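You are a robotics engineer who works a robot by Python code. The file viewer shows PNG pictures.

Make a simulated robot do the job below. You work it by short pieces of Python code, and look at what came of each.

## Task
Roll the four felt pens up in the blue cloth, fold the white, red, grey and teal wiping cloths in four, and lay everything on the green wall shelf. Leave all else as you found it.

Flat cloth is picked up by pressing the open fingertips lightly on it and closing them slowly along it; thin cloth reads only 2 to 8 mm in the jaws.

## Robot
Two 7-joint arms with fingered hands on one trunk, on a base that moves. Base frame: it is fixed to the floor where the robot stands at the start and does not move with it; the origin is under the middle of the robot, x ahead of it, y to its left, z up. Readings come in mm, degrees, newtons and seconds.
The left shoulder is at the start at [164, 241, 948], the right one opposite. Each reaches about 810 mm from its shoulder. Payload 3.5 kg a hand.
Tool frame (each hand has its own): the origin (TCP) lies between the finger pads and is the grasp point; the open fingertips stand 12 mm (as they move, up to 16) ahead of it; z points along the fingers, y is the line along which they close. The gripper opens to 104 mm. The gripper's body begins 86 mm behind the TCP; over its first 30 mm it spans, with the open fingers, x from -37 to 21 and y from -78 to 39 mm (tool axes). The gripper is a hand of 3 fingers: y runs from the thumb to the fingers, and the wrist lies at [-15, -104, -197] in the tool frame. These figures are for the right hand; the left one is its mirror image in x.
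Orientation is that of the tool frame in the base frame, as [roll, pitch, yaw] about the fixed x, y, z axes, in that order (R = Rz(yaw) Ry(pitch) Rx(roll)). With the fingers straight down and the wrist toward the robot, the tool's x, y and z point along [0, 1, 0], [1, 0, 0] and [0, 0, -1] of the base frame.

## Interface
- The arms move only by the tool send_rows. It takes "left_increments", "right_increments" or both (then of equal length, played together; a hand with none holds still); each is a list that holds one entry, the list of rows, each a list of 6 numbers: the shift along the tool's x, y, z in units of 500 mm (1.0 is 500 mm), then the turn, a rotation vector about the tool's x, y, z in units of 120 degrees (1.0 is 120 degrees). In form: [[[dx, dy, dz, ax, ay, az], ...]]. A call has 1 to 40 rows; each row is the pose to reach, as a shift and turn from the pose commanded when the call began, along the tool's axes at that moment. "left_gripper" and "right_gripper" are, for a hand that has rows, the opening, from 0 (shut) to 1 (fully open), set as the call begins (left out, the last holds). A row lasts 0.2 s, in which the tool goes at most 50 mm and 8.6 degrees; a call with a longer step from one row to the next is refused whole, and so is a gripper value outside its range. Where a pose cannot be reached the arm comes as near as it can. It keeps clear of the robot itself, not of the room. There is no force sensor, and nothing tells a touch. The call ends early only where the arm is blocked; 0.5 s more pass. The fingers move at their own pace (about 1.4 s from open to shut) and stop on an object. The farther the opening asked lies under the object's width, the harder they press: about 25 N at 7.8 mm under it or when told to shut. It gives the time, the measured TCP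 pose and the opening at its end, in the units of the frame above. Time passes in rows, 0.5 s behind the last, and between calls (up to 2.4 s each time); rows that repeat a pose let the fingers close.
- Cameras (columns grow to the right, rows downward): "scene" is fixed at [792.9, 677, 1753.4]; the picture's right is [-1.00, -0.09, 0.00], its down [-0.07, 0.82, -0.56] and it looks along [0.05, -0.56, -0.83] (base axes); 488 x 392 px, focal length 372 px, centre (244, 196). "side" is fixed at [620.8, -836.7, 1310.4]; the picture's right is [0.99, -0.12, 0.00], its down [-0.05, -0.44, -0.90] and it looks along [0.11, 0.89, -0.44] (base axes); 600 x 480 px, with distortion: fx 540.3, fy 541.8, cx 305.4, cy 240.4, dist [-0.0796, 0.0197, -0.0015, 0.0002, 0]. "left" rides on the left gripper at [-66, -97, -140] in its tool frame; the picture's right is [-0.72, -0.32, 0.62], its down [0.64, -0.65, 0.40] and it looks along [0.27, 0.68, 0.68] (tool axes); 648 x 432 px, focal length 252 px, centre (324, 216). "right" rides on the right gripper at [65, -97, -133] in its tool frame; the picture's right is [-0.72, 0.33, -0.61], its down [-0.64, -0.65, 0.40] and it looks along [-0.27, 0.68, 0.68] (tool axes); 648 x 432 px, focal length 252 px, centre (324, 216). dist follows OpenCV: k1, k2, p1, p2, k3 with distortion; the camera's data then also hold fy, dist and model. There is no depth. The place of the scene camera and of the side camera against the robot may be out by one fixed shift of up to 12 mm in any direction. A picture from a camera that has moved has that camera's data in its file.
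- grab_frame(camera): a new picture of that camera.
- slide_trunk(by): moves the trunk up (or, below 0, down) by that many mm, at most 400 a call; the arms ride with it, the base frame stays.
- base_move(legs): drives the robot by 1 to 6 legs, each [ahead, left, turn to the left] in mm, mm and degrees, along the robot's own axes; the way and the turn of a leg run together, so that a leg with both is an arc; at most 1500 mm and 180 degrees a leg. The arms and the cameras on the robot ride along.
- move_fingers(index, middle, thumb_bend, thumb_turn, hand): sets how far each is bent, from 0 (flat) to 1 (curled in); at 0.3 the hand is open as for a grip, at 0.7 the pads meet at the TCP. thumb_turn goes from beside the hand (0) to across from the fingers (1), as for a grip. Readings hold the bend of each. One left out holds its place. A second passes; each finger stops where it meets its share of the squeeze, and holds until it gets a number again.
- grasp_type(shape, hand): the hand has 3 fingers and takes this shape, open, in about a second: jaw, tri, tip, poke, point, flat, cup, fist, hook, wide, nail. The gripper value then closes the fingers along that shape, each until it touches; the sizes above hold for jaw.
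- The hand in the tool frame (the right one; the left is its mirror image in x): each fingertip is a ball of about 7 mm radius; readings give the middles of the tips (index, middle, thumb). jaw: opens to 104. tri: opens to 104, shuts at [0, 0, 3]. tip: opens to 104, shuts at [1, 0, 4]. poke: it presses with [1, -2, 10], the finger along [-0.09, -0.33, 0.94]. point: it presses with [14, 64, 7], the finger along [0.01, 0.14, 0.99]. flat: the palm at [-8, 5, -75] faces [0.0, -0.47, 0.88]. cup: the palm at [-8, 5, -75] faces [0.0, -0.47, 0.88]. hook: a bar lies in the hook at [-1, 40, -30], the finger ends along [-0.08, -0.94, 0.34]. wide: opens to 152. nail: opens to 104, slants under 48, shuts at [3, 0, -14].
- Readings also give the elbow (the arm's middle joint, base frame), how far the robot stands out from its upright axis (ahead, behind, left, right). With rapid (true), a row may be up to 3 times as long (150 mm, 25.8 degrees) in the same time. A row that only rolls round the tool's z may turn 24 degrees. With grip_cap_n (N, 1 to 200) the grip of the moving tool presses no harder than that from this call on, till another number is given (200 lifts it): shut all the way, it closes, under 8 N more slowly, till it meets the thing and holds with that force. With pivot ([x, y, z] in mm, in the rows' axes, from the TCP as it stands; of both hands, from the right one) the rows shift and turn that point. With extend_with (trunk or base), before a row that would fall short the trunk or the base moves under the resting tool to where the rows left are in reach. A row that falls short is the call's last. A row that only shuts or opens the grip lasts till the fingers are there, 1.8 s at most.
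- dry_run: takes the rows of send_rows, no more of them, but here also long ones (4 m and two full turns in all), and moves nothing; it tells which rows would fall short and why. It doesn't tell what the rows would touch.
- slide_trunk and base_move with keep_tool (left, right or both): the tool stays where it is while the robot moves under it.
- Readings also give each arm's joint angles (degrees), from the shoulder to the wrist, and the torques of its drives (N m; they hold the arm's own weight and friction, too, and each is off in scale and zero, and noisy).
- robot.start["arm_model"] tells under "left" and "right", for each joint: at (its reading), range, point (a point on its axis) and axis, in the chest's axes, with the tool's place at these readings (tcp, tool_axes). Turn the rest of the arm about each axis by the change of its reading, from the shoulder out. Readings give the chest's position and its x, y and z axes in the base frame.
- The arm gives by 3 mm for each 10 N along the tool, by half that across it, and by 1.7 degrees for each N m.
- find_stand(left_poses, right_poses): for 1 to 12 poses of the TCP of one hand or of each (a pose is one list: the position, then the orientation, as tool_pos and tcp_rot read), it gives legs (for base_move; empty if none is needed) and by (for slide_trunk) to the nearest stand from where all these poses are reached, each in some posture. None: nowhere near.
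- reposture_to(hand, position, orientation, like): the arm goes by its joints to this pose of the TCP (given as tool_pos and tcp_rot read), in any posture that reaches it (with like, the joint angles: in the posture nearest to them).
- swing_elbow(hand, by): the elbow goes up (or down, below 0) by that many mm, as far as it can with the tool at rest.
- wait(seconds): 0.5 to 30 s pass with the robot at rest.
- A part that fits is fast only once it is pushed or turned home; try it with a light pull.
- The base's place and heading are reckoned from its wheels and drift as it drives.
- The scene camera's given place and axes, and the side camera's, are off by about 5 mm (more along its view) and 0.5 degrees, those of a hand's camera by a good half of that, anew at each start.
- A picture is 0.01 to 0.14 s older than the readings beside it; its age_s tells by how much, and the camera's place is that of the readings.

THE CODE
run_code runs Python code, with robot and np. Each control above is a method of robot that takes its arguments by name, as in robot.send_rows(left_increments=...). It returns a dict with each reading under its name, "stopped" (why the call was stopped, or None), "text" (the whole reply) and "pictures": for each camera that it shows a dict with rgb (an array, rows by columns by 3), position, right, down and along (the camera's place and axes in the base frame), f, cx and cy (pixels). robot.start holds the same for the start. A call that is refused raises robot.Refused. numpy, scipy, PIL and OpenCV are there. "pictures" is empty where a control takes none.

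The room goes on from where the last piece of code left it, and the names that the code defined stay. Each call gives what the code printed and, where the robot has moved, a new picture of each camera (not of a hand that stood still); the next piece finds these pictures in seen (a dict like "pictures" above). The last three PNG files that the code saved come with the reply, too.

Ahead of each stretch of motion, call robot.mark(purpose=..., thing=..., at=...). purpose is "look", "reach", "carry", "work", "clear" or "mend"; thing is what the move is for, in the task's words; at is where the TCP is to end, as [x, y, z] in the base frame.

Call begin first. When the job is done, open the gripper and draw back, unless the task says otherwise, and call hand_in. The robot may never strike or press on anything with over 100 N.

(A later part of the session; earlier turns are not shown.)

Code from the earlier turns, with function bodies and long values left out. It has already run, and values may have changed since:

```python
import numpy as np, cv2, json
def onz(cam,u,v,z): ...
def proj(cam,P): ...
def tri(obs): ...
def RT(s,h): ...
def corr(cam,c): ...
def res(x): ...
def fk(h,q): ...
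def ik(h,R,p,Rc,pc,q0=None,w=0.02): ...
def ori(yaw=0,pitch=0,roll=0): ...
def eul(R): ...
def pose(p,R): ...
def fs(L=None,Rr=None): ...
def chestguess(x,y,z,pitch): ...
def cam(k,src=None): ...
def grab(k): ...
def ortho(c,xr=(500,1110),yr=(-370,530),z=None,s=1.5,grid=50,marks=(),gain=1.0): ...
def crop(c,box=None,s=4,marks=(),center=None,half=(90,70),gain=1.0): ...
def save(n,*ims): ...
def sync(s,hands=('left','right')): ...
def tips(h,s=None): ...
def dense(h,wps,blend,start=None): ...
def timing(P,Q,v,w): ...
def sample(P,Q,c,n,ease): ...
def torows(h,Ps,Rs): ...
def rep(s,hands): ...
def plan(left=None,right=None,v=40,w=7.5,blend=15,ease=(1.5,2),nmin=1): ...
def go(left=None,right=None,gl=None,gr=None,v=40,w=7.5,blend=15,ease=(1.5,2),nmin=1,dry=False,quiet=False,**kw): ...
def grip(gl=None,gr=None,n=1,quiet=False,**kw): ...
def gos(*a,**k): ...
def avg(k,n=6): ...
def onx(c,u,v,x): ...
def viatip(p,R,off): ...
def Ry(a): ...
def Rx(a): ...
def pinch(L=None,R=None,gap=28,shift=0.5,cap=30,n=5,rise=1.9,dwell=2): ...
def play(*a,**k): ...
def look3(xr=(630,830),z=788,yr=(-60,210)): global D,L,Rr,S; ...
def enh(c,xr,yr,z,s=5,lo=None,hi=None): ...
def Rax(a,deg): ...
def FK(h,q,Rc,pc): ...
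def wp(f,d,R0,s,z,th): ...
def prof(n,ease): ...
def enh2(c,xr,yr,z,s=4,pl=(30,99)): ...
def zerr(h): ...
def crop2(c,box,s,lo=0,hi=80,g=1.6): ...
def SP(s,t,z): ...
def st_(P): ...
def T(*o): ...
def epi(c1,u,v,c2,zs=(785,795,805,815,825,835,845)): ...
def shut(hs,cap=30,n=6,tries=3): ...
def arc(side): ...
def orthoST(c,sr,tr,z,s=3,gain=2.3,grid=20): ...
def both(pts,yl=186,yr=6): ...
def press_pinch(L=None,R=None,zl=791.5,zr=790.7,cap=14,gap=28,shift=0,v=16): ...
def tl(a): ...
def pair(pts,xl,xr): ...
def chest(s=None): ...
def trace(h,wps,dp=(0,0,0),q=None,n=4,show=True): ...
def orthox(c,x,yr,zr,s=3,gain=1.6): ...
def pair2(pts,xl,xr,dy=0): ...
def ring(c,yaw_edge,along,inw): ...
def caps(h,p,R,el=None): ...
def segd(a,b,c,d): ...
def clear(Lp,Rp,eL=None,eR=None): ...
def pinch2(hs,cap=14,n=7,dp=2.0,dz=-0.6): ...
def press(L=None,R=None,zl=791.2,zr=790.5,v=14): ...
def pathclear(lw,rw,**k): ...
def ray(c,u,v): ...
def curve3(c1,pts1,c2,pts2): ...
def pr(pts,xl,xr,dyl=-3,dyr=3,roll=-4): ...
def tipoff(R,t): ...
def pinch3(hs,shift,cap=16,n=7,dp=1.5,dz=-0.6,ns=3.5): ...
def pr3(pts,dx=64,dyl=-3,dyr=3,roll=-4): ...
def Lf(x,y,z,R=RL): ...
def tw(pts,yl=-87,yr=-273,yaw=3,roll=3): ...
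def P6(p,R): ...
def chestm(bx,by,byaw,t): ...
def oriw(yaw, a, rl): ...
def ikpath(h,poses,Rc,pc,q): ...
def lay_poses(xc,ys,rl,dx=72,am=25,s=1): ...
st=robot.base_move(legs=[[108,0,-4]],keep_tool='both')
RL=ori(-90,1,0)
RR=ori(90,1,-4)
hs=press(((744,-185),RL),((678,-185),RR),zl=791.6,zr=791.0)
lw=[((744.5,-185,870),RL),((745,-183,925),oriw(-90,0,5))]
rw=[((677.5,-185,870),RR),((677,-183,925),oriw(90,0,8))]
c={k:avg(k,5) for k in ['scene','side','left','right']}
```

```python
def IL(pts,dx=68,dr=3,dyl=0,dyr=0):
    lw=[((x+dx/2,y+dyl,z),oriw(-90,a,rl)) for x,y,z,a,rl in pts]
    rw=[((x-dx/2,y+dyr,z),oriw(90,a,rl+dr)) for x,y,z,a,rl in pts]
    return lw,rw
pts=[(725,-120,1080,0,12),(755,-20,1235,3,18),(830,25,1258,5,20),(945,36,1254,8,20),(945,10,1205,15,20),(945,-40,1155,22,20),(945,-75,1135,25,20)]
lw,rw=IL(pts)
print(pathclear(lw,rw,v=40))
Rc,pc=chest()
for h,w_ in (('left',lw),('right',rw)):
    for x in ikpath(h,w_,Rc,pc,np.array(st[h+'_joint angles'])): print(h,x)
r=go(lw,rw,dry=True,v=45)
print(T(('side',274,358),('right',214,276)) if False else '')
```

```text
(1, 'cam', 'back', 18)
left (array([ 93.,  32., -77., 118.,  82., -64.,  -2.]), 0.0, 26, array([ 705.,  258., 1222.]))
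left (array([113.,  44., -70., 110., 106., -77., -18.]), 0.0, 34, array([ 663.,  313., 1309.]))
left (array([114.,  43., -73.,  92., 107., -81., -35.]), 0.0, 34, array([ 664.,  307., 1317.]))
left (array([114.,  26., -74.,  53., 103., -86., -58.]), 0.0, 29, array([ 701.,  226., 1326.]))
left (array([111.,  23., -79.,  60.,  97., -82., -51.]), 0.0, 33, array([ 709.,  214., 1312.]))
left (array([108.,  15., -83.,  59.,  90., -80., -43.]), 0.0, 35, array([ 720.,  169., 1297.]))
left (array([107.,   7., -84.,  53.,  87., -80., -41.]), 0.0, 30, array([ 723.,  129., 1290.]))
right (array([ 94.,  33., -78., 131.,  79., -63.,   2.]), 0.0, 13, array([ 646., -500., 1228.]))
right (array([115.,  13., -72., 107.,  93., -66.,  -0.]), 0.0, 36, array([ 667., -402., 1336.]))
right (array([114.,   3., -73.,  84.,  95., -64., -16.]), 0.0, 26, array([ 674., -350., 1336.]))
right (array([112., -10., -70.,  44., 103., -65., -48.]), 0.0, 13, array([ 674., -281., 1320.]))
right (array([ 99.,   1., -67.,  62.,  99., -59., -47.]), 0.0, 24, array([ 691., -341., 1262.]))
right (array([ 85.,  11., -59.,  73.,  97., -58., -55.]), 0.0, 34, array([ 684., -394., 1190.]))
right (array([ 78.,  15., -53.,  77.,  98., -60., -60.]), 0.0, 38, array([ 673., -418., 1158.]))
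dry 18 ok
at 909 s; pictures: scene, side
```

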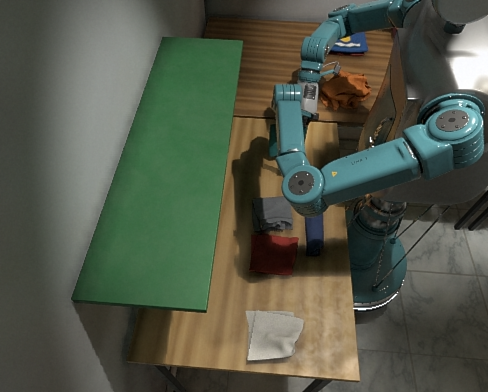

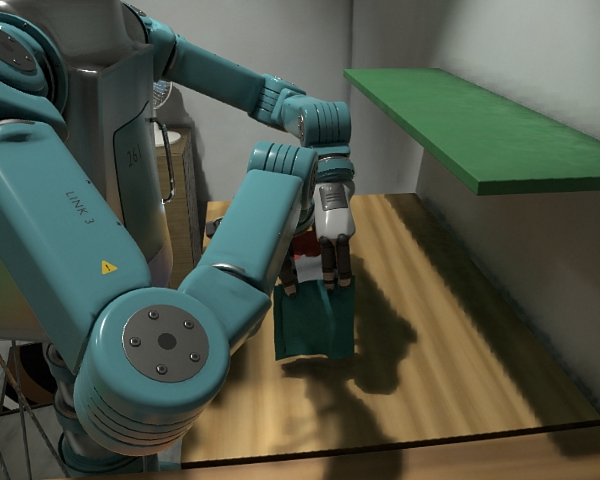

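```python
for dr in (6,8,10):
    lw,rw=IL(pts,dr=dr)
    print(dr,pathclear(lw,rw,v=40),[clear(l,r) for l,r in zip(lw,rw)])
```

```text
6 (2, 'cam', 'back', 18) [(13, 'cam', 'back'), (10, 'cam', 'back'), (9, 'cam', 'back'), (8, 'cam', 'back'), (5, 'cam', 'back'), (3, 'cam', 'back'), (2, 'cam', 'back')]
8 (3, 'cam', 'back', 18) [(14, 'cam', 'back'), (11, 'cam', 'back'), (9, 'cam', 'back'), (8, 'cam', 'back'), (6, 'cam', 'back'), (4, 'cam', 'back'), (3, 'cam', 'back')]
10 (4, 'cam', 'back', 18) [(15, 'cam', 'back'), (12, 'cam', 'back'), (10, 'cam', 'back'), (9, 'cam', 'back'), (7, 'cam', 'back'), (5, 'cam', 'back'), (4, 'cam', 'back')]
at 909 s; pictures: none, as the robot has not moved
```

```python
def IL(pts,dx=68,dr=4,da=3.5,dyl=0,dyr=0):
    lw=[((x+dx/2,y+dyl,z),oriw(-90,a-da,rl)) for x,y,z,a,rl in pts]
    rw=[((x-dx/2,y+dyr,z),oriw(90,a+da,rl+dr)) for x,y,z,a,rl in pts]
    return lw,rw
lw,rw=IL(pts); print(pathclear(lw,rw,v=40),[clear(l,r) for l,r in zip(lw,rw)])
lw,rw=IL([(725,-120,1080,0,12),(752,-25,1230,3,18),(800,20,1262,5,20)])
pcq=pathclear(lw,rw,v=35); print(pcq); assert pcq[0]>=8
robot.mark(purpose="carry",thing="teal wiping cloth",at=[800,20,1262])
gos(lw,rw,v=35,blend=40,ease=(2.5,3))
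c={k:avg(k,5) for k in ['scene','side','left','right']}
print(st['left_elbow'],st['right_elbow'],st['chest position'])
```

```text
(14, 'cam', 'back', 18) [(20, 'back', 'back'), (19, 'back', 'back'), (19, 'back', 'back'), (19, 'back', 'back'), (17, 'cam', 'back'), (15, 'cam', 'back'), (14, 'cam', 'back')]
(17, 'cam', 'back', 0)
left p [ 833.1   20.6 1263.4] err [-0.9  0.6  1.4] rot err 0.1 w 0.0 q [101, 41, -51, 100, 100, -91, -29] tipz [1257.1 1262.5 1260.1]
right p [ 765.9   20.1 1262.4] err [-0.1  0.1  0.4] rot err 0.4 w 0.0 q [98, -2, -51, 94, 76, -82, -12] tipz [1258.2 1261.3 1258.5]
[679.0, 303.0, 1271.0] [691.0, -330.0, 1258.0] [387.9, -97.6, 1234.8]
at 913 s; pictures: scene, right, left, side
```

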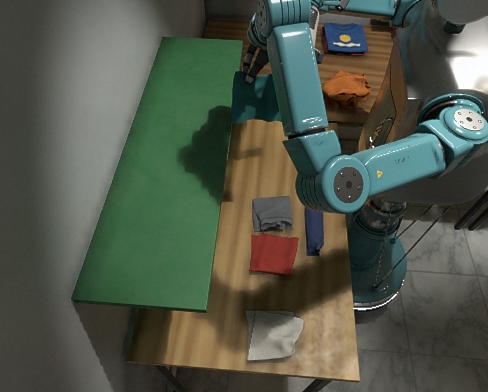

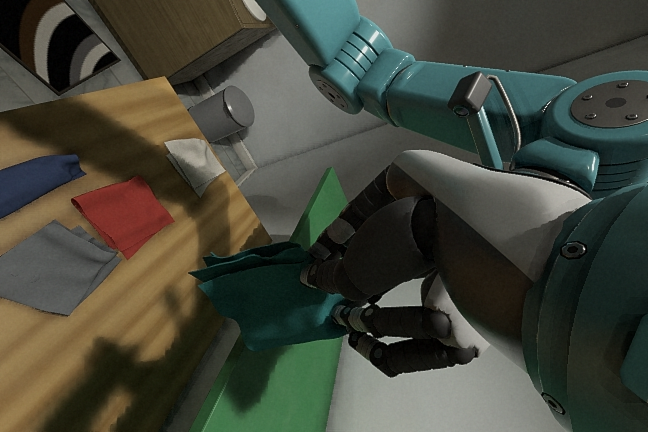

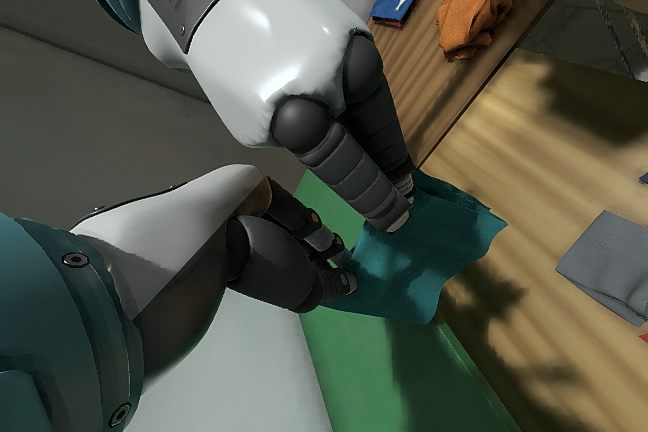

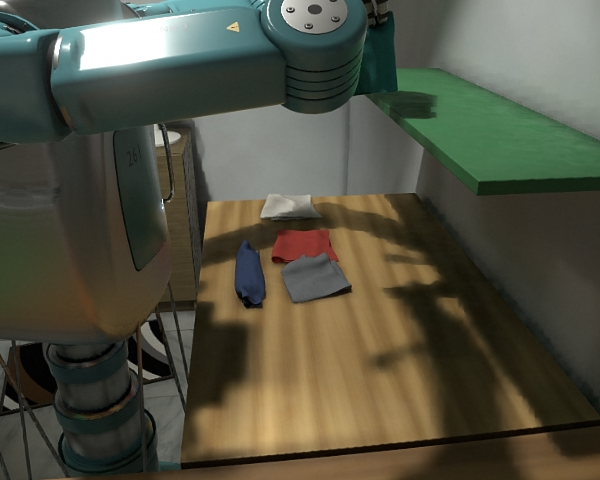

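```python
import cv2
def overlay(c,segs,s=2,gain=1.5,box=None):
    im=np.clip(c['rgb'].astype(float)*gain,0,255).astype(np.uint8)
    im=cv2.resize(im,None,fx=s,fy=s,interpolation=cv2.INTER_CUBIC)
    for a,b in segs:
        for t in np.linspace(0,1,60):
            P=np.array(a)*(1-t)+np.array(b)*t
            if np.dot(P-np.array(c['position']),c['along'])<20: continue
            u,v=proj(c,P)
            if -50<u<800 and -50<v<600: cv2.circle(im,(int(round((u+.5)*s-.5)),int(round((v+.5)*s-.5))),1,(255,0,255),-1)
    if box: im=im[int(box[1]*s):int(box[3]*s),int(box[0]*s):int(box[2]*s)]
    return im
def shelfsegs(x0=870,x1=1107,y0=-318,y1=475,z=1118):
    return [((x0,y0,z),(x0,y1,z)),((x1,y0,z),(x1,y1,z)),((x0,y0,z),(x1,y0,z)),((x0,y1,z),(x1,y1,z))]
S=shelfsegs()
save('a',overlay(c['left'],S,s=3,box=(250,120,560,432)),overlay(c['right'],S,s=3,box=(150,120,400,432)))
save('b',overlay(c['side'],S,s=4,box=(320,0,600,220)),overlay(c['scene'],S,s=3,box=(50,20,290,320)))
```

```text
Traceback (most recent call last):
  File "code365", line 16, in <module>
    save('a',overlay(c['left'],S,s=3,box=(250,120,560,432)),overlay(c['right'],S,s=3,box=(150,120,400,432)))
             ~~~~~~~^^^^^^^^^^^^^^^^^^^^^^^^^^^^^^^^^^^^^^^
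  File "code365", line 9, in overlay
    u,v=proj(c,P)
    ^^^
ValueError: not enough values to unpack (expected 2, got 1)
at 913 s; pictures: none, as the robot has not moved
```

```python
def overlay(c,segs,s=2,gain=1.5,box=None):
    im=np.clip(c['rgb'].astype(float)*gain,0,255).astype(np.uint8)
    im=cv2.resize(im,None,fx=s,fy=s,interpolation=cv2.INTER_CUBIC)
    for a,b in segs:
        for t in np.linspace(0,1,60):
            P=np.array(a)*(1-t)+np.array(b)*t
            if np.dot(P-np.array(c['position']),c['along'])<20: continue
            u,v=np.ravel(proj(c,P))[:2]
            if -50<u<800 and -50<v<600: cv2.circle(im,(int(round((u+.5)*s-.5)),int(round((v+.5)*s-.5))),1,(255,0,255),-1)
    if box: im=im[int(box[1]*s):int(box[3]*s),int(box[0]*s):int(box[2]*s)]
    return im
save('a',overlay(c['left'],S,s=3,box=(250,120,560,432)),overlay(c['right'],S,s=3,box=(150,120,400,432)))
save('b',overlay(c['side'],S,s=4,box=(320,0,600,220)),overlay(c['scene'],S,s=3,box=(50,20,290,320)))
```

```text
at 913 s; pictures: a.png, b.png
```

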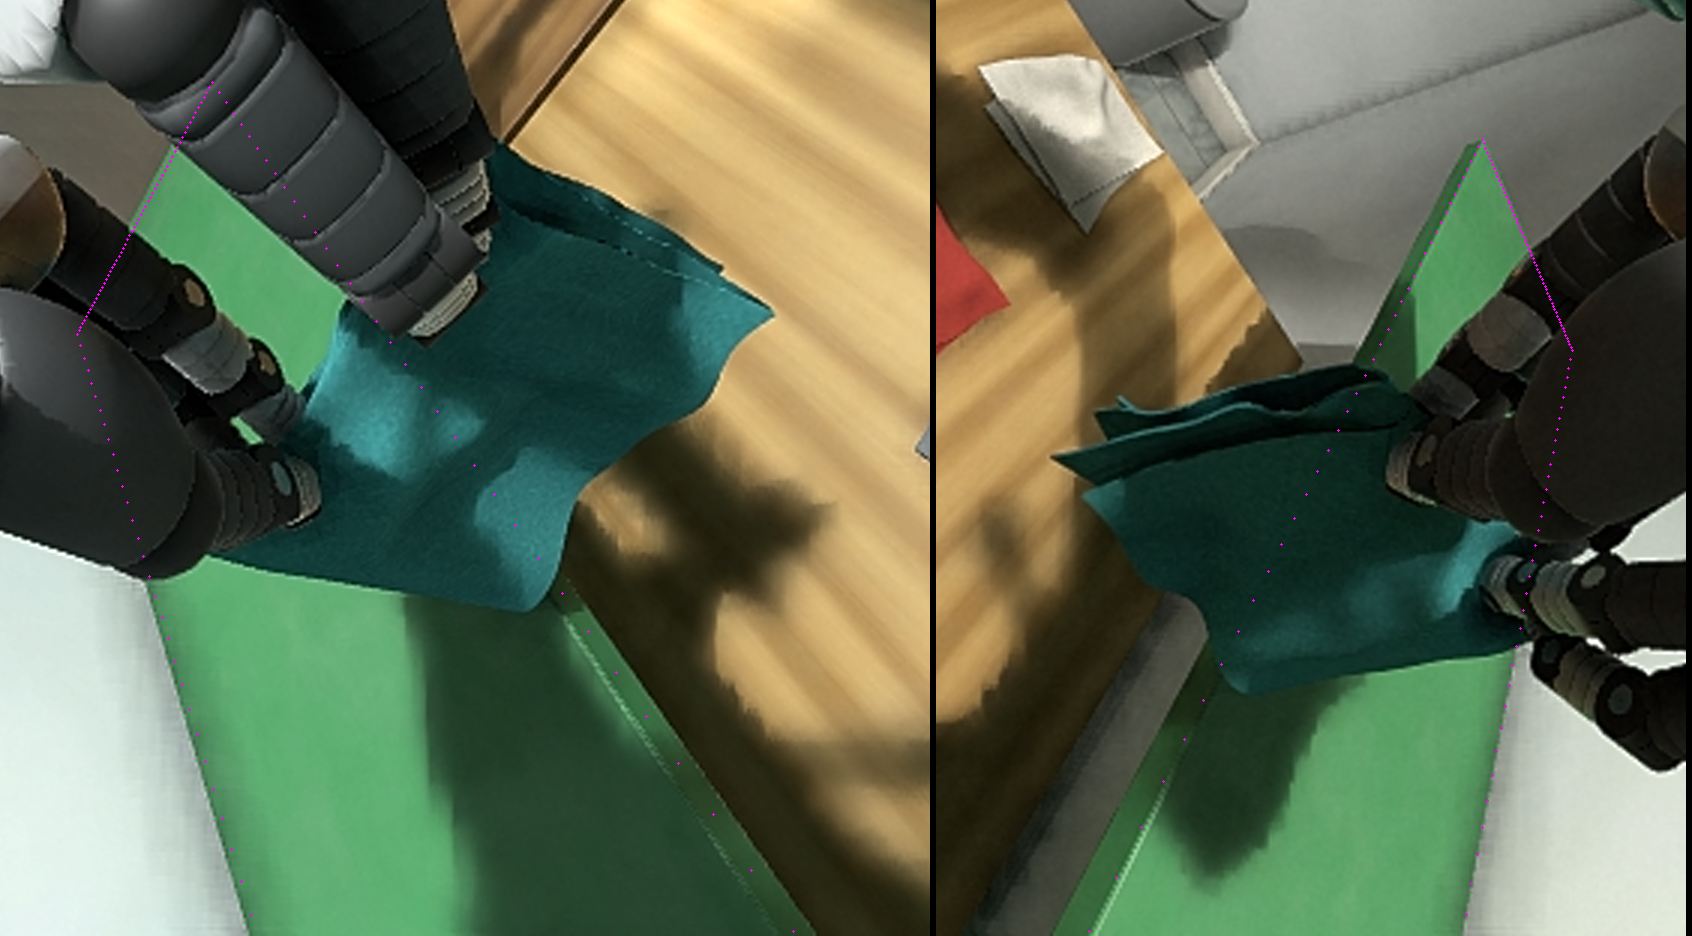

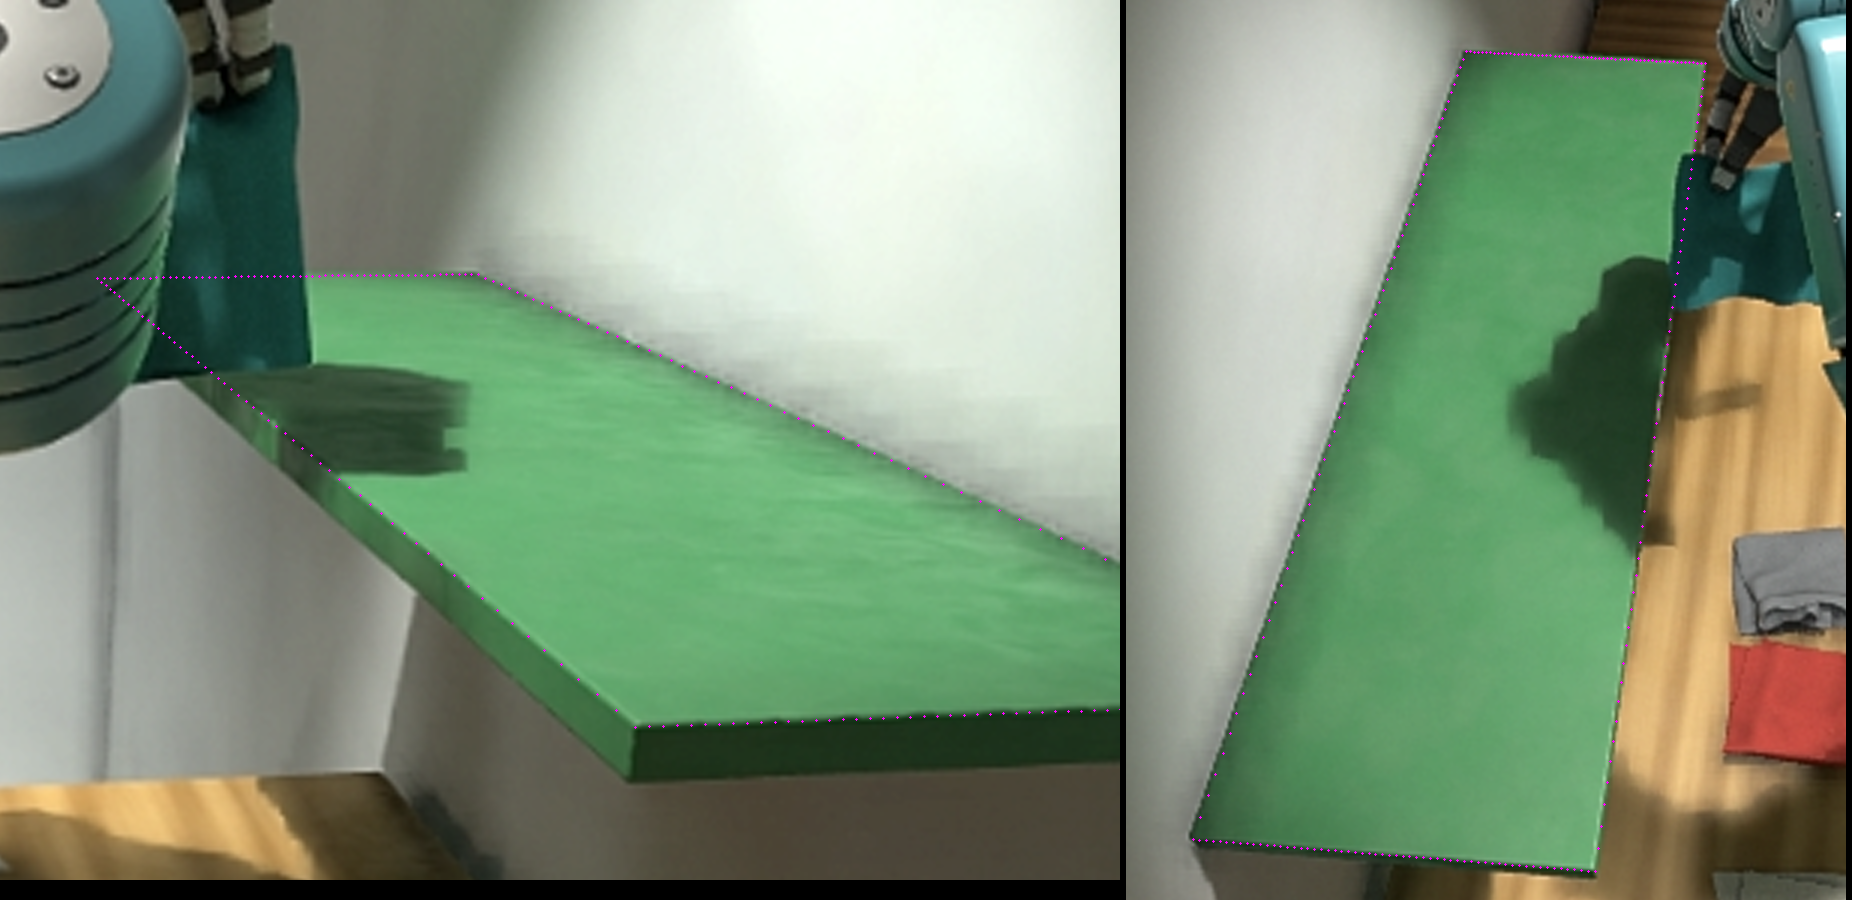

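```python
pts=[(880,50,1260,7,20),(949,60,1252,9,21),(950,38,1221,13,21),(950,8,1191,17,20),(950,-28,1162,21,20)]
lw,rw=IL(pts)
pcq=pathclear(lw,rw,v=20); print(pcq); assert pcq[0]>=8
go(lw,rw,dry=True,v=20)
robot.mark(purpose="carry",thing="teal wiping cloth",at=[950,-72,1136])
gos(lw,rw,v=20,blend=15,ease=(2,2))
c={k:avg(k,5) for k in ['scene','side','left','right']}
save('b',crop(c['side'],center=(950,0,1150),half=(75,60),s=6,gain=1.3),crop(c['scene'],center=(950,0,1140),half=(55,55),s=7,gain=1.3))
save('c',crop(c['left'],box=(200,100,648,432),s=2,gain=1.6),crop(c['right'],box=(100,100,548,432),s=2,gain=1.6))
```

```text
(15, 'cam', 'back', 14)
dry 16 ok
left p [ 983.9  -28.5 1161.9] err [-0.1 -0.5 -0.1] rot err 0.3 w 0.0 q [101, 17, -67, 59, 81, -85, -47] tipz [1153.9 1160.2 1161.5]
right p [ 916.2  -28.7 1162.3] err [ 0.2 -0.7  0.3] rot err 0.2 w 0.0 q [92, 12, -71, 70, 111, -49, -61] tipz [1160.  1163.8 1155.7]
at 917 s; pictures: scene, right, left, side, b.png, c.png
```

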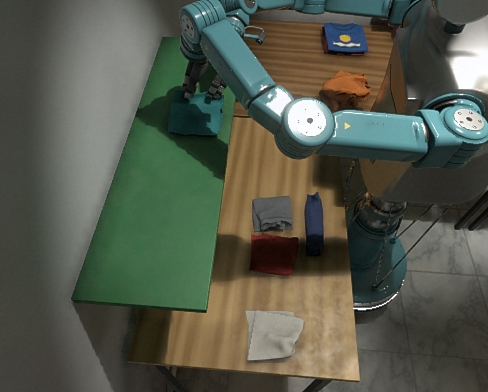

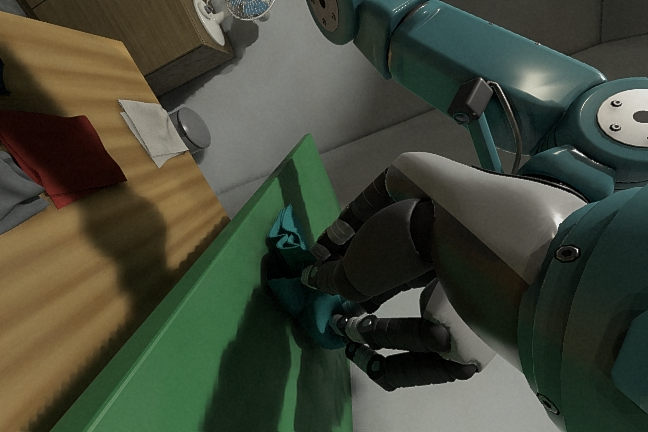

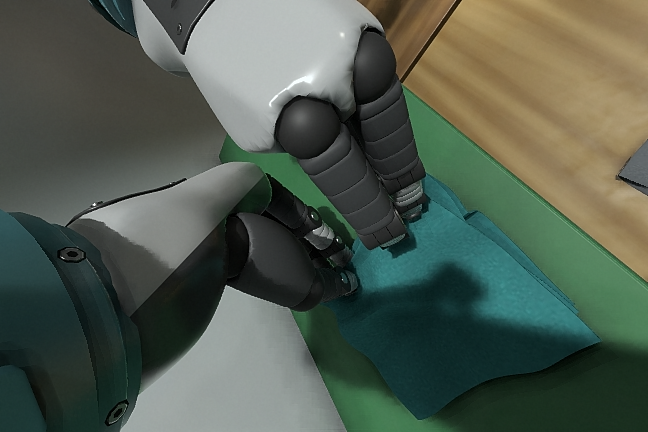

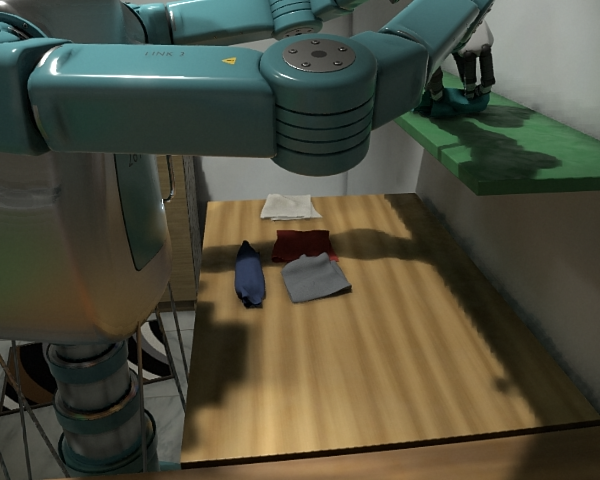

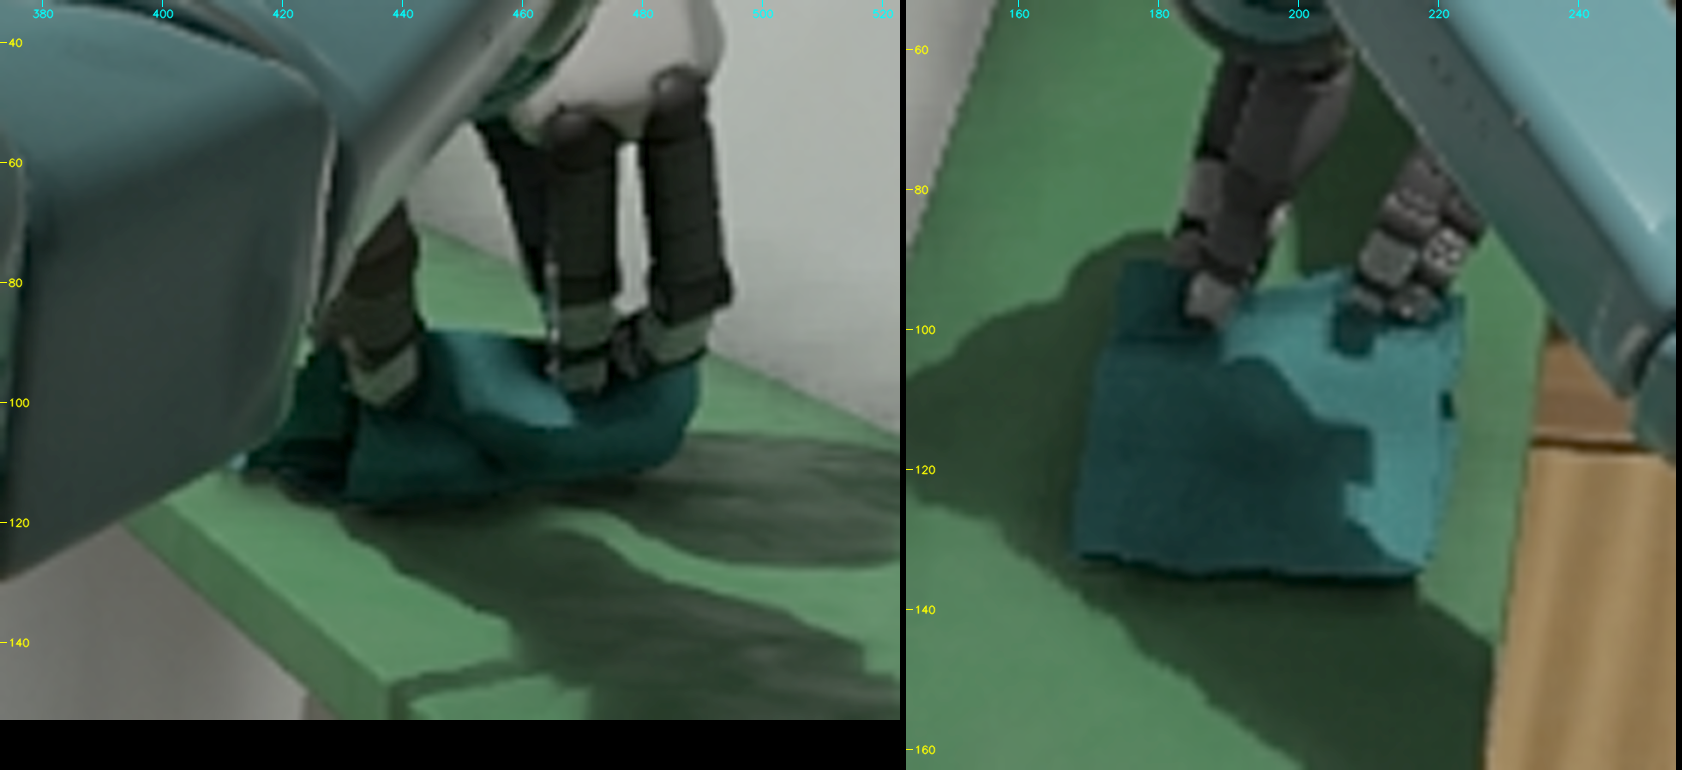

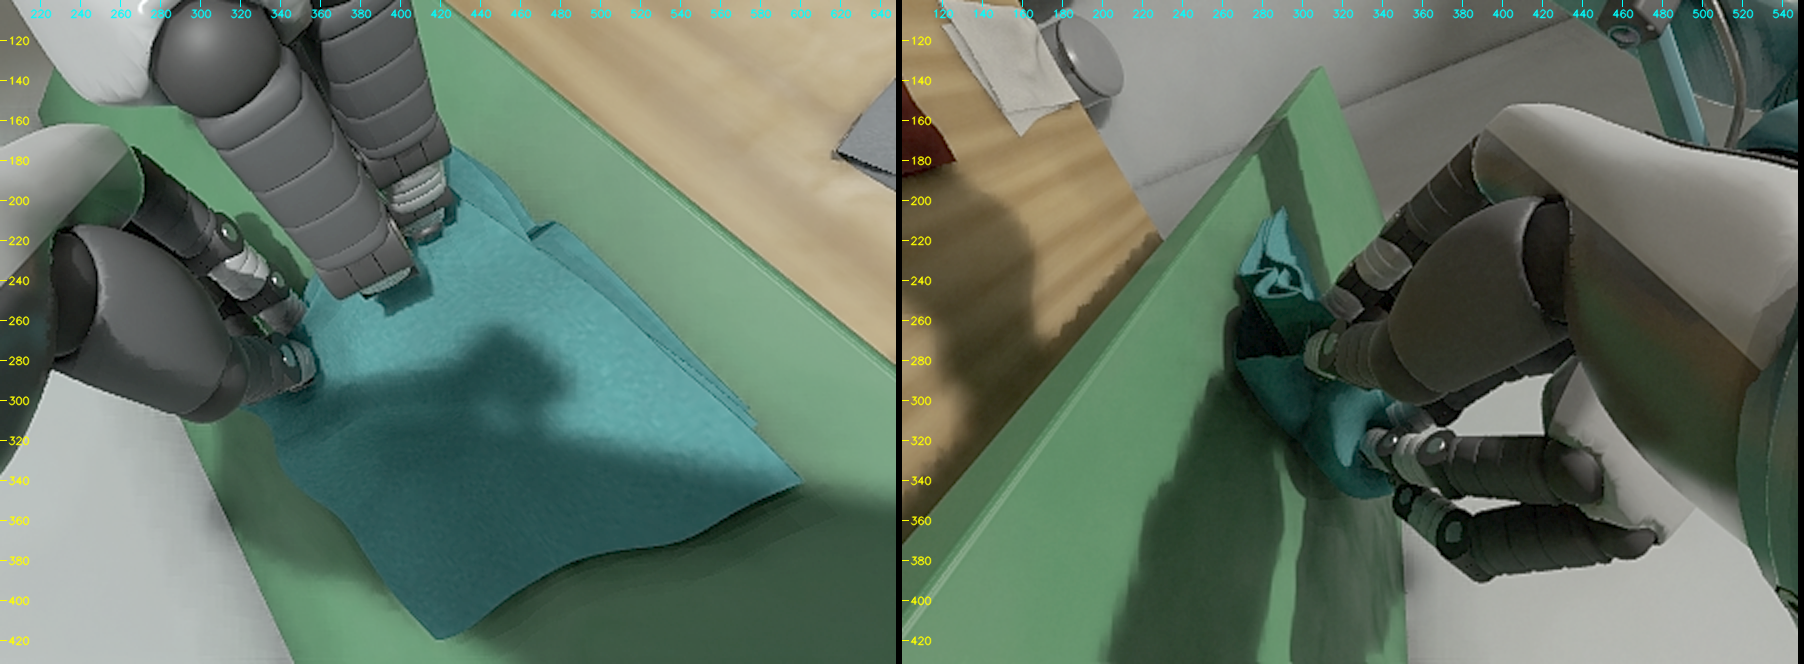

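```python
pts=[(950,-56,1147,26,20),(950,-72,1140,30,20)]
lw,rw=IL(pts)
pcq=pathclear(lw,rw,v=12); print(pcq); assert pcq[0]>=8
go(lw,rw,dry=True,v=12)
gos(lw,rw,v=12,blend=10)
print(zerr('left'),zerr('right'),tips('left'),tips('right'))
c={k:avg(k,5) for k in ['scene','side','left','right']}
save('a',ortho(c['left'],(860,1060),(-130,90),z=1124,s=3,gain=1.6,grid=25),ortho(c['scene'],(860,1060),(-130,90),z=1124,s=3,gain=1.6,grid=25))
save('b',crop(c['side'],center=(950,-40,1140),half=(65,45),s=7,gain=1.5))
save('c',crop(c['left'],box=(200,100,648,432),s=2,gain=1.6),crop(c['right'],box=(200,160,420,380),s=3,gain=1.9))
```

```text
(12, 'cam', 'back', 4)
dry 6 ok
left p [ 983.6  -71.9 1140.3] err [-0.4  0.1  0.3] rot err 0.2 w 0.0 q [102, 5, -73, 49, 76, -86, -44] tipz [1132.1 1138.3 1141. ]
right p [ 915.6  -72.2 1140.4] err [-0.4 -0.2  0.4] rot err 0.2 w 0.0 q [83, 19, -64, 73, 120, -50, -75] tipz [1138.6 1142.5 1132.5]
0.29999999999972715 0.3999999999998636 [[ 978.   -73.  1132.1]
 [ 994.9  -73.5 1138.3]
 [ 983.6  -59.8 1141. ]] [[ 913.9  -68.1 1138.6]
 [ 928.3  -67.5 1142.5]
 [ 922.   -80.4 1132.5]]
at 919 s; pictures: scene, right, left, side, a.png, b.png, c.png
```

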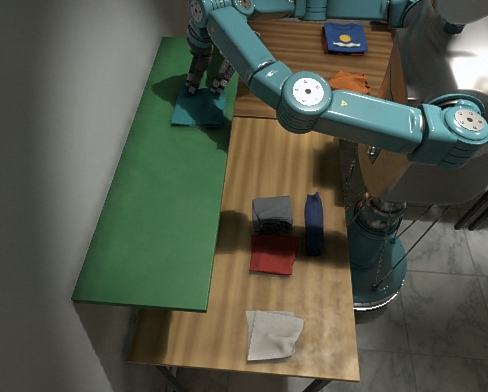

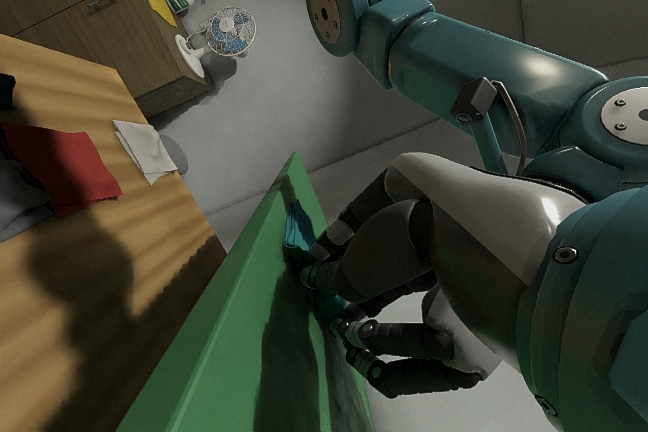

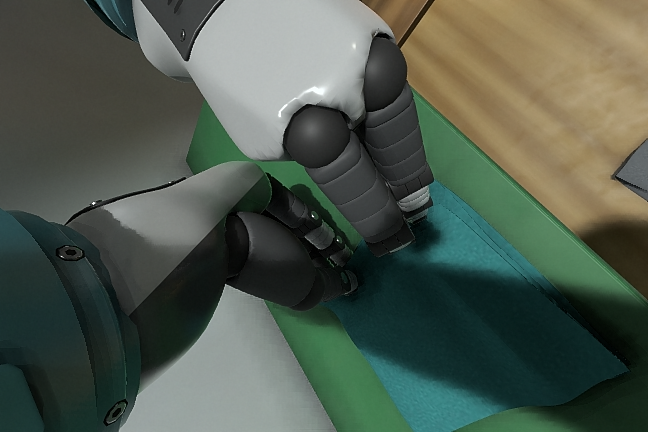

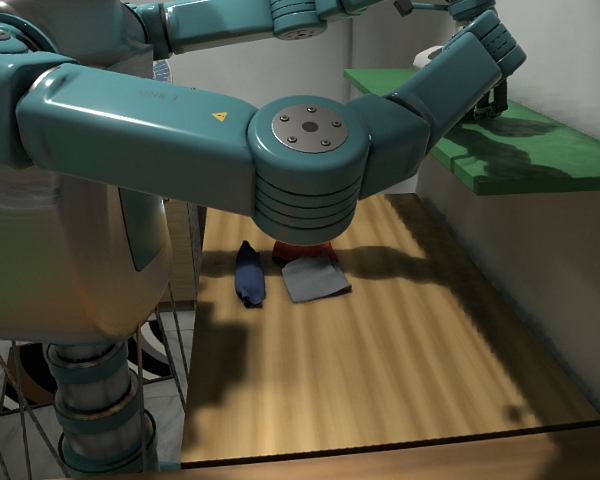

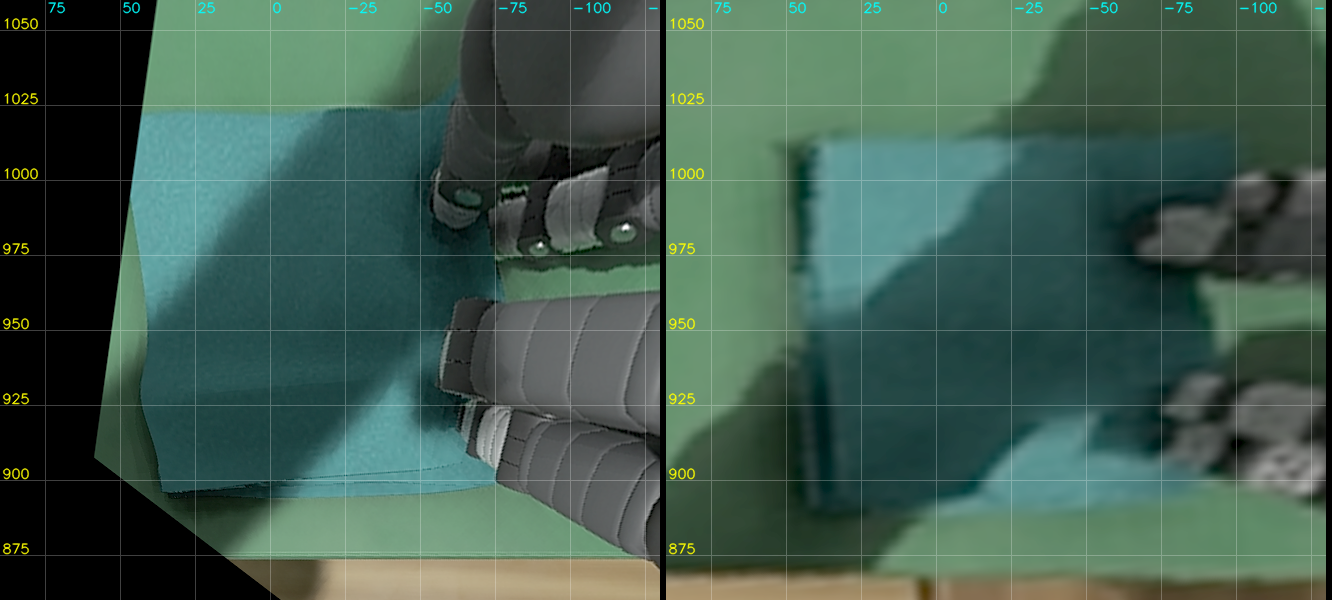

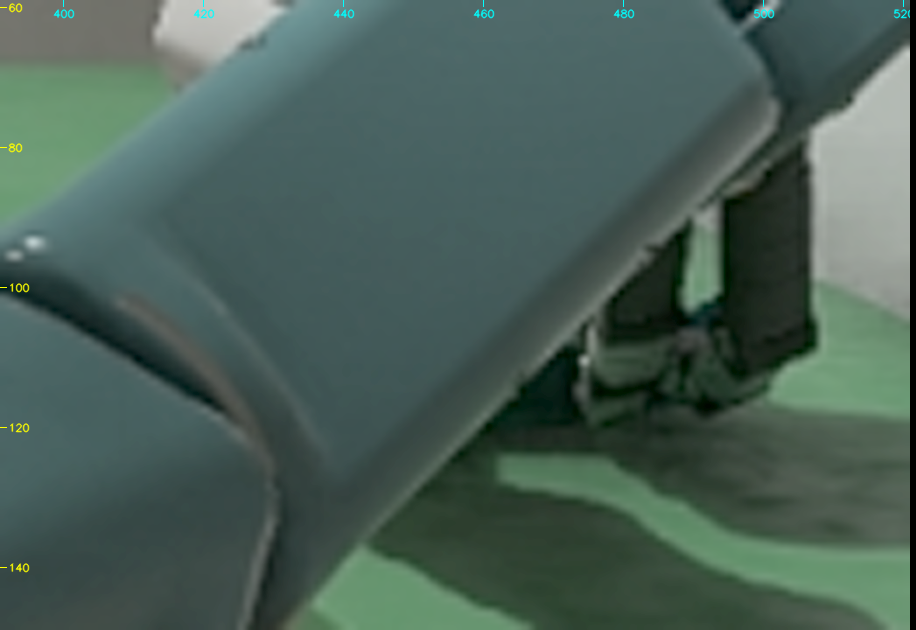

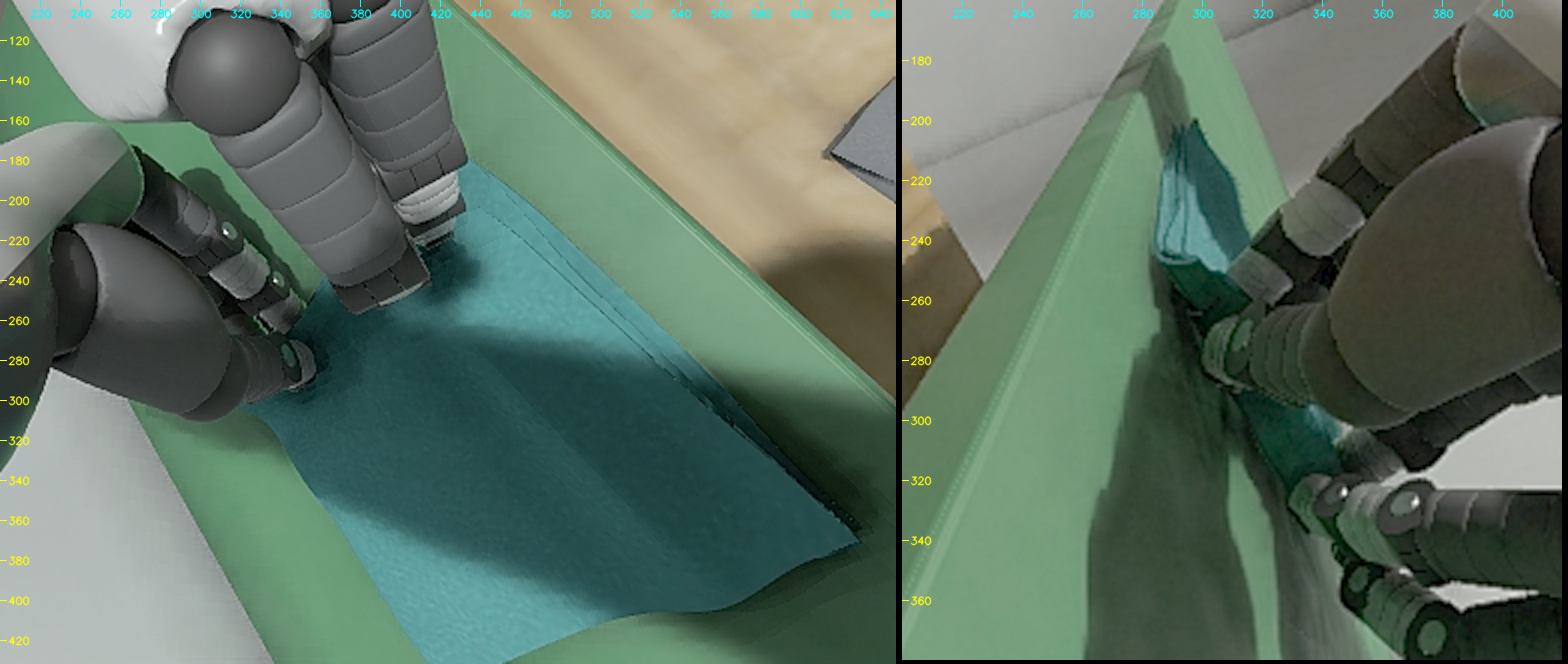

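```python
robot.mark(purpose="clear",thing="teal wiping cloth",at=[940,-95,1190])
lw,rw=IL([(950,-76,1144,29,20),(950,-82,1149,27,20)])
print(pathclear(lw,rw,v=6))
gos(lw,rw,gl=30,gr=30,v=4,ease=(0.01,1),nmin=3)
lw,rw=IL([(948,-90,1170,20,20),(935,-96,1200,10,20)])
print(pathclear(lw,rw,v=20))
gos(lw,rw,v=20)
c={k:avg(k,5) for k in ['scene','side','left','right']}
save('a',ortho(c['left'],(860,1060),(-130,90),z=1124,s=3,gain=1.6,grid=25),ortho(c['scene'],(860,1060),(-130,90),z=1124,s=3,gain=1.6,grid=25))
save('b',crop(c['side'],center=(950,-40,1140),half=(65,45),s=7,gain=1.5))
save('c',crop(c['left'],box=(200,100,648,432),s=2,gain=1.6),crop(c['right'],box=(160,160,380,380),s=3,gain=1.9))
```

```text
(12, 'cam', 'back', 0)
left p [ 983.8  -80.4 1148.5] err [-0.2  0.5  0.5] rot err 0.2 w 31.4 q [103, 4, -71, 49, 76, -86, -45] tipz [1134.2 1140.  1154.7]
right p [ 916.1  -80.5 1148.5] err [0.1 0.4 0.5] rot err 0.4 w 31.1 q [85, 20, -65, 74, 119, -52, -72] tipz [1153.  1160.3 1135.1]
(13, 'cam', 'back', 0)
left p [ 969.4  -95.6 1199.9] err [ 0.4  0.4 -0.1] rot err 0.3 w 31.4 q [102, 11, -62, 56, 86, -82, -46] tipz [1191.4 1197.8 1199.6]
right p [ 901.4  -96.1 1200. ] err [ 0.4 -0.1  0. ] rot err 0.3 w 31.1 q [101, 21, -74, 79, 108, -56, -49] tipz [1198.5 1205.8 1192.3]
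at 921 s; pictures: scene, right, left, side, a.png, b.png, c.png
```

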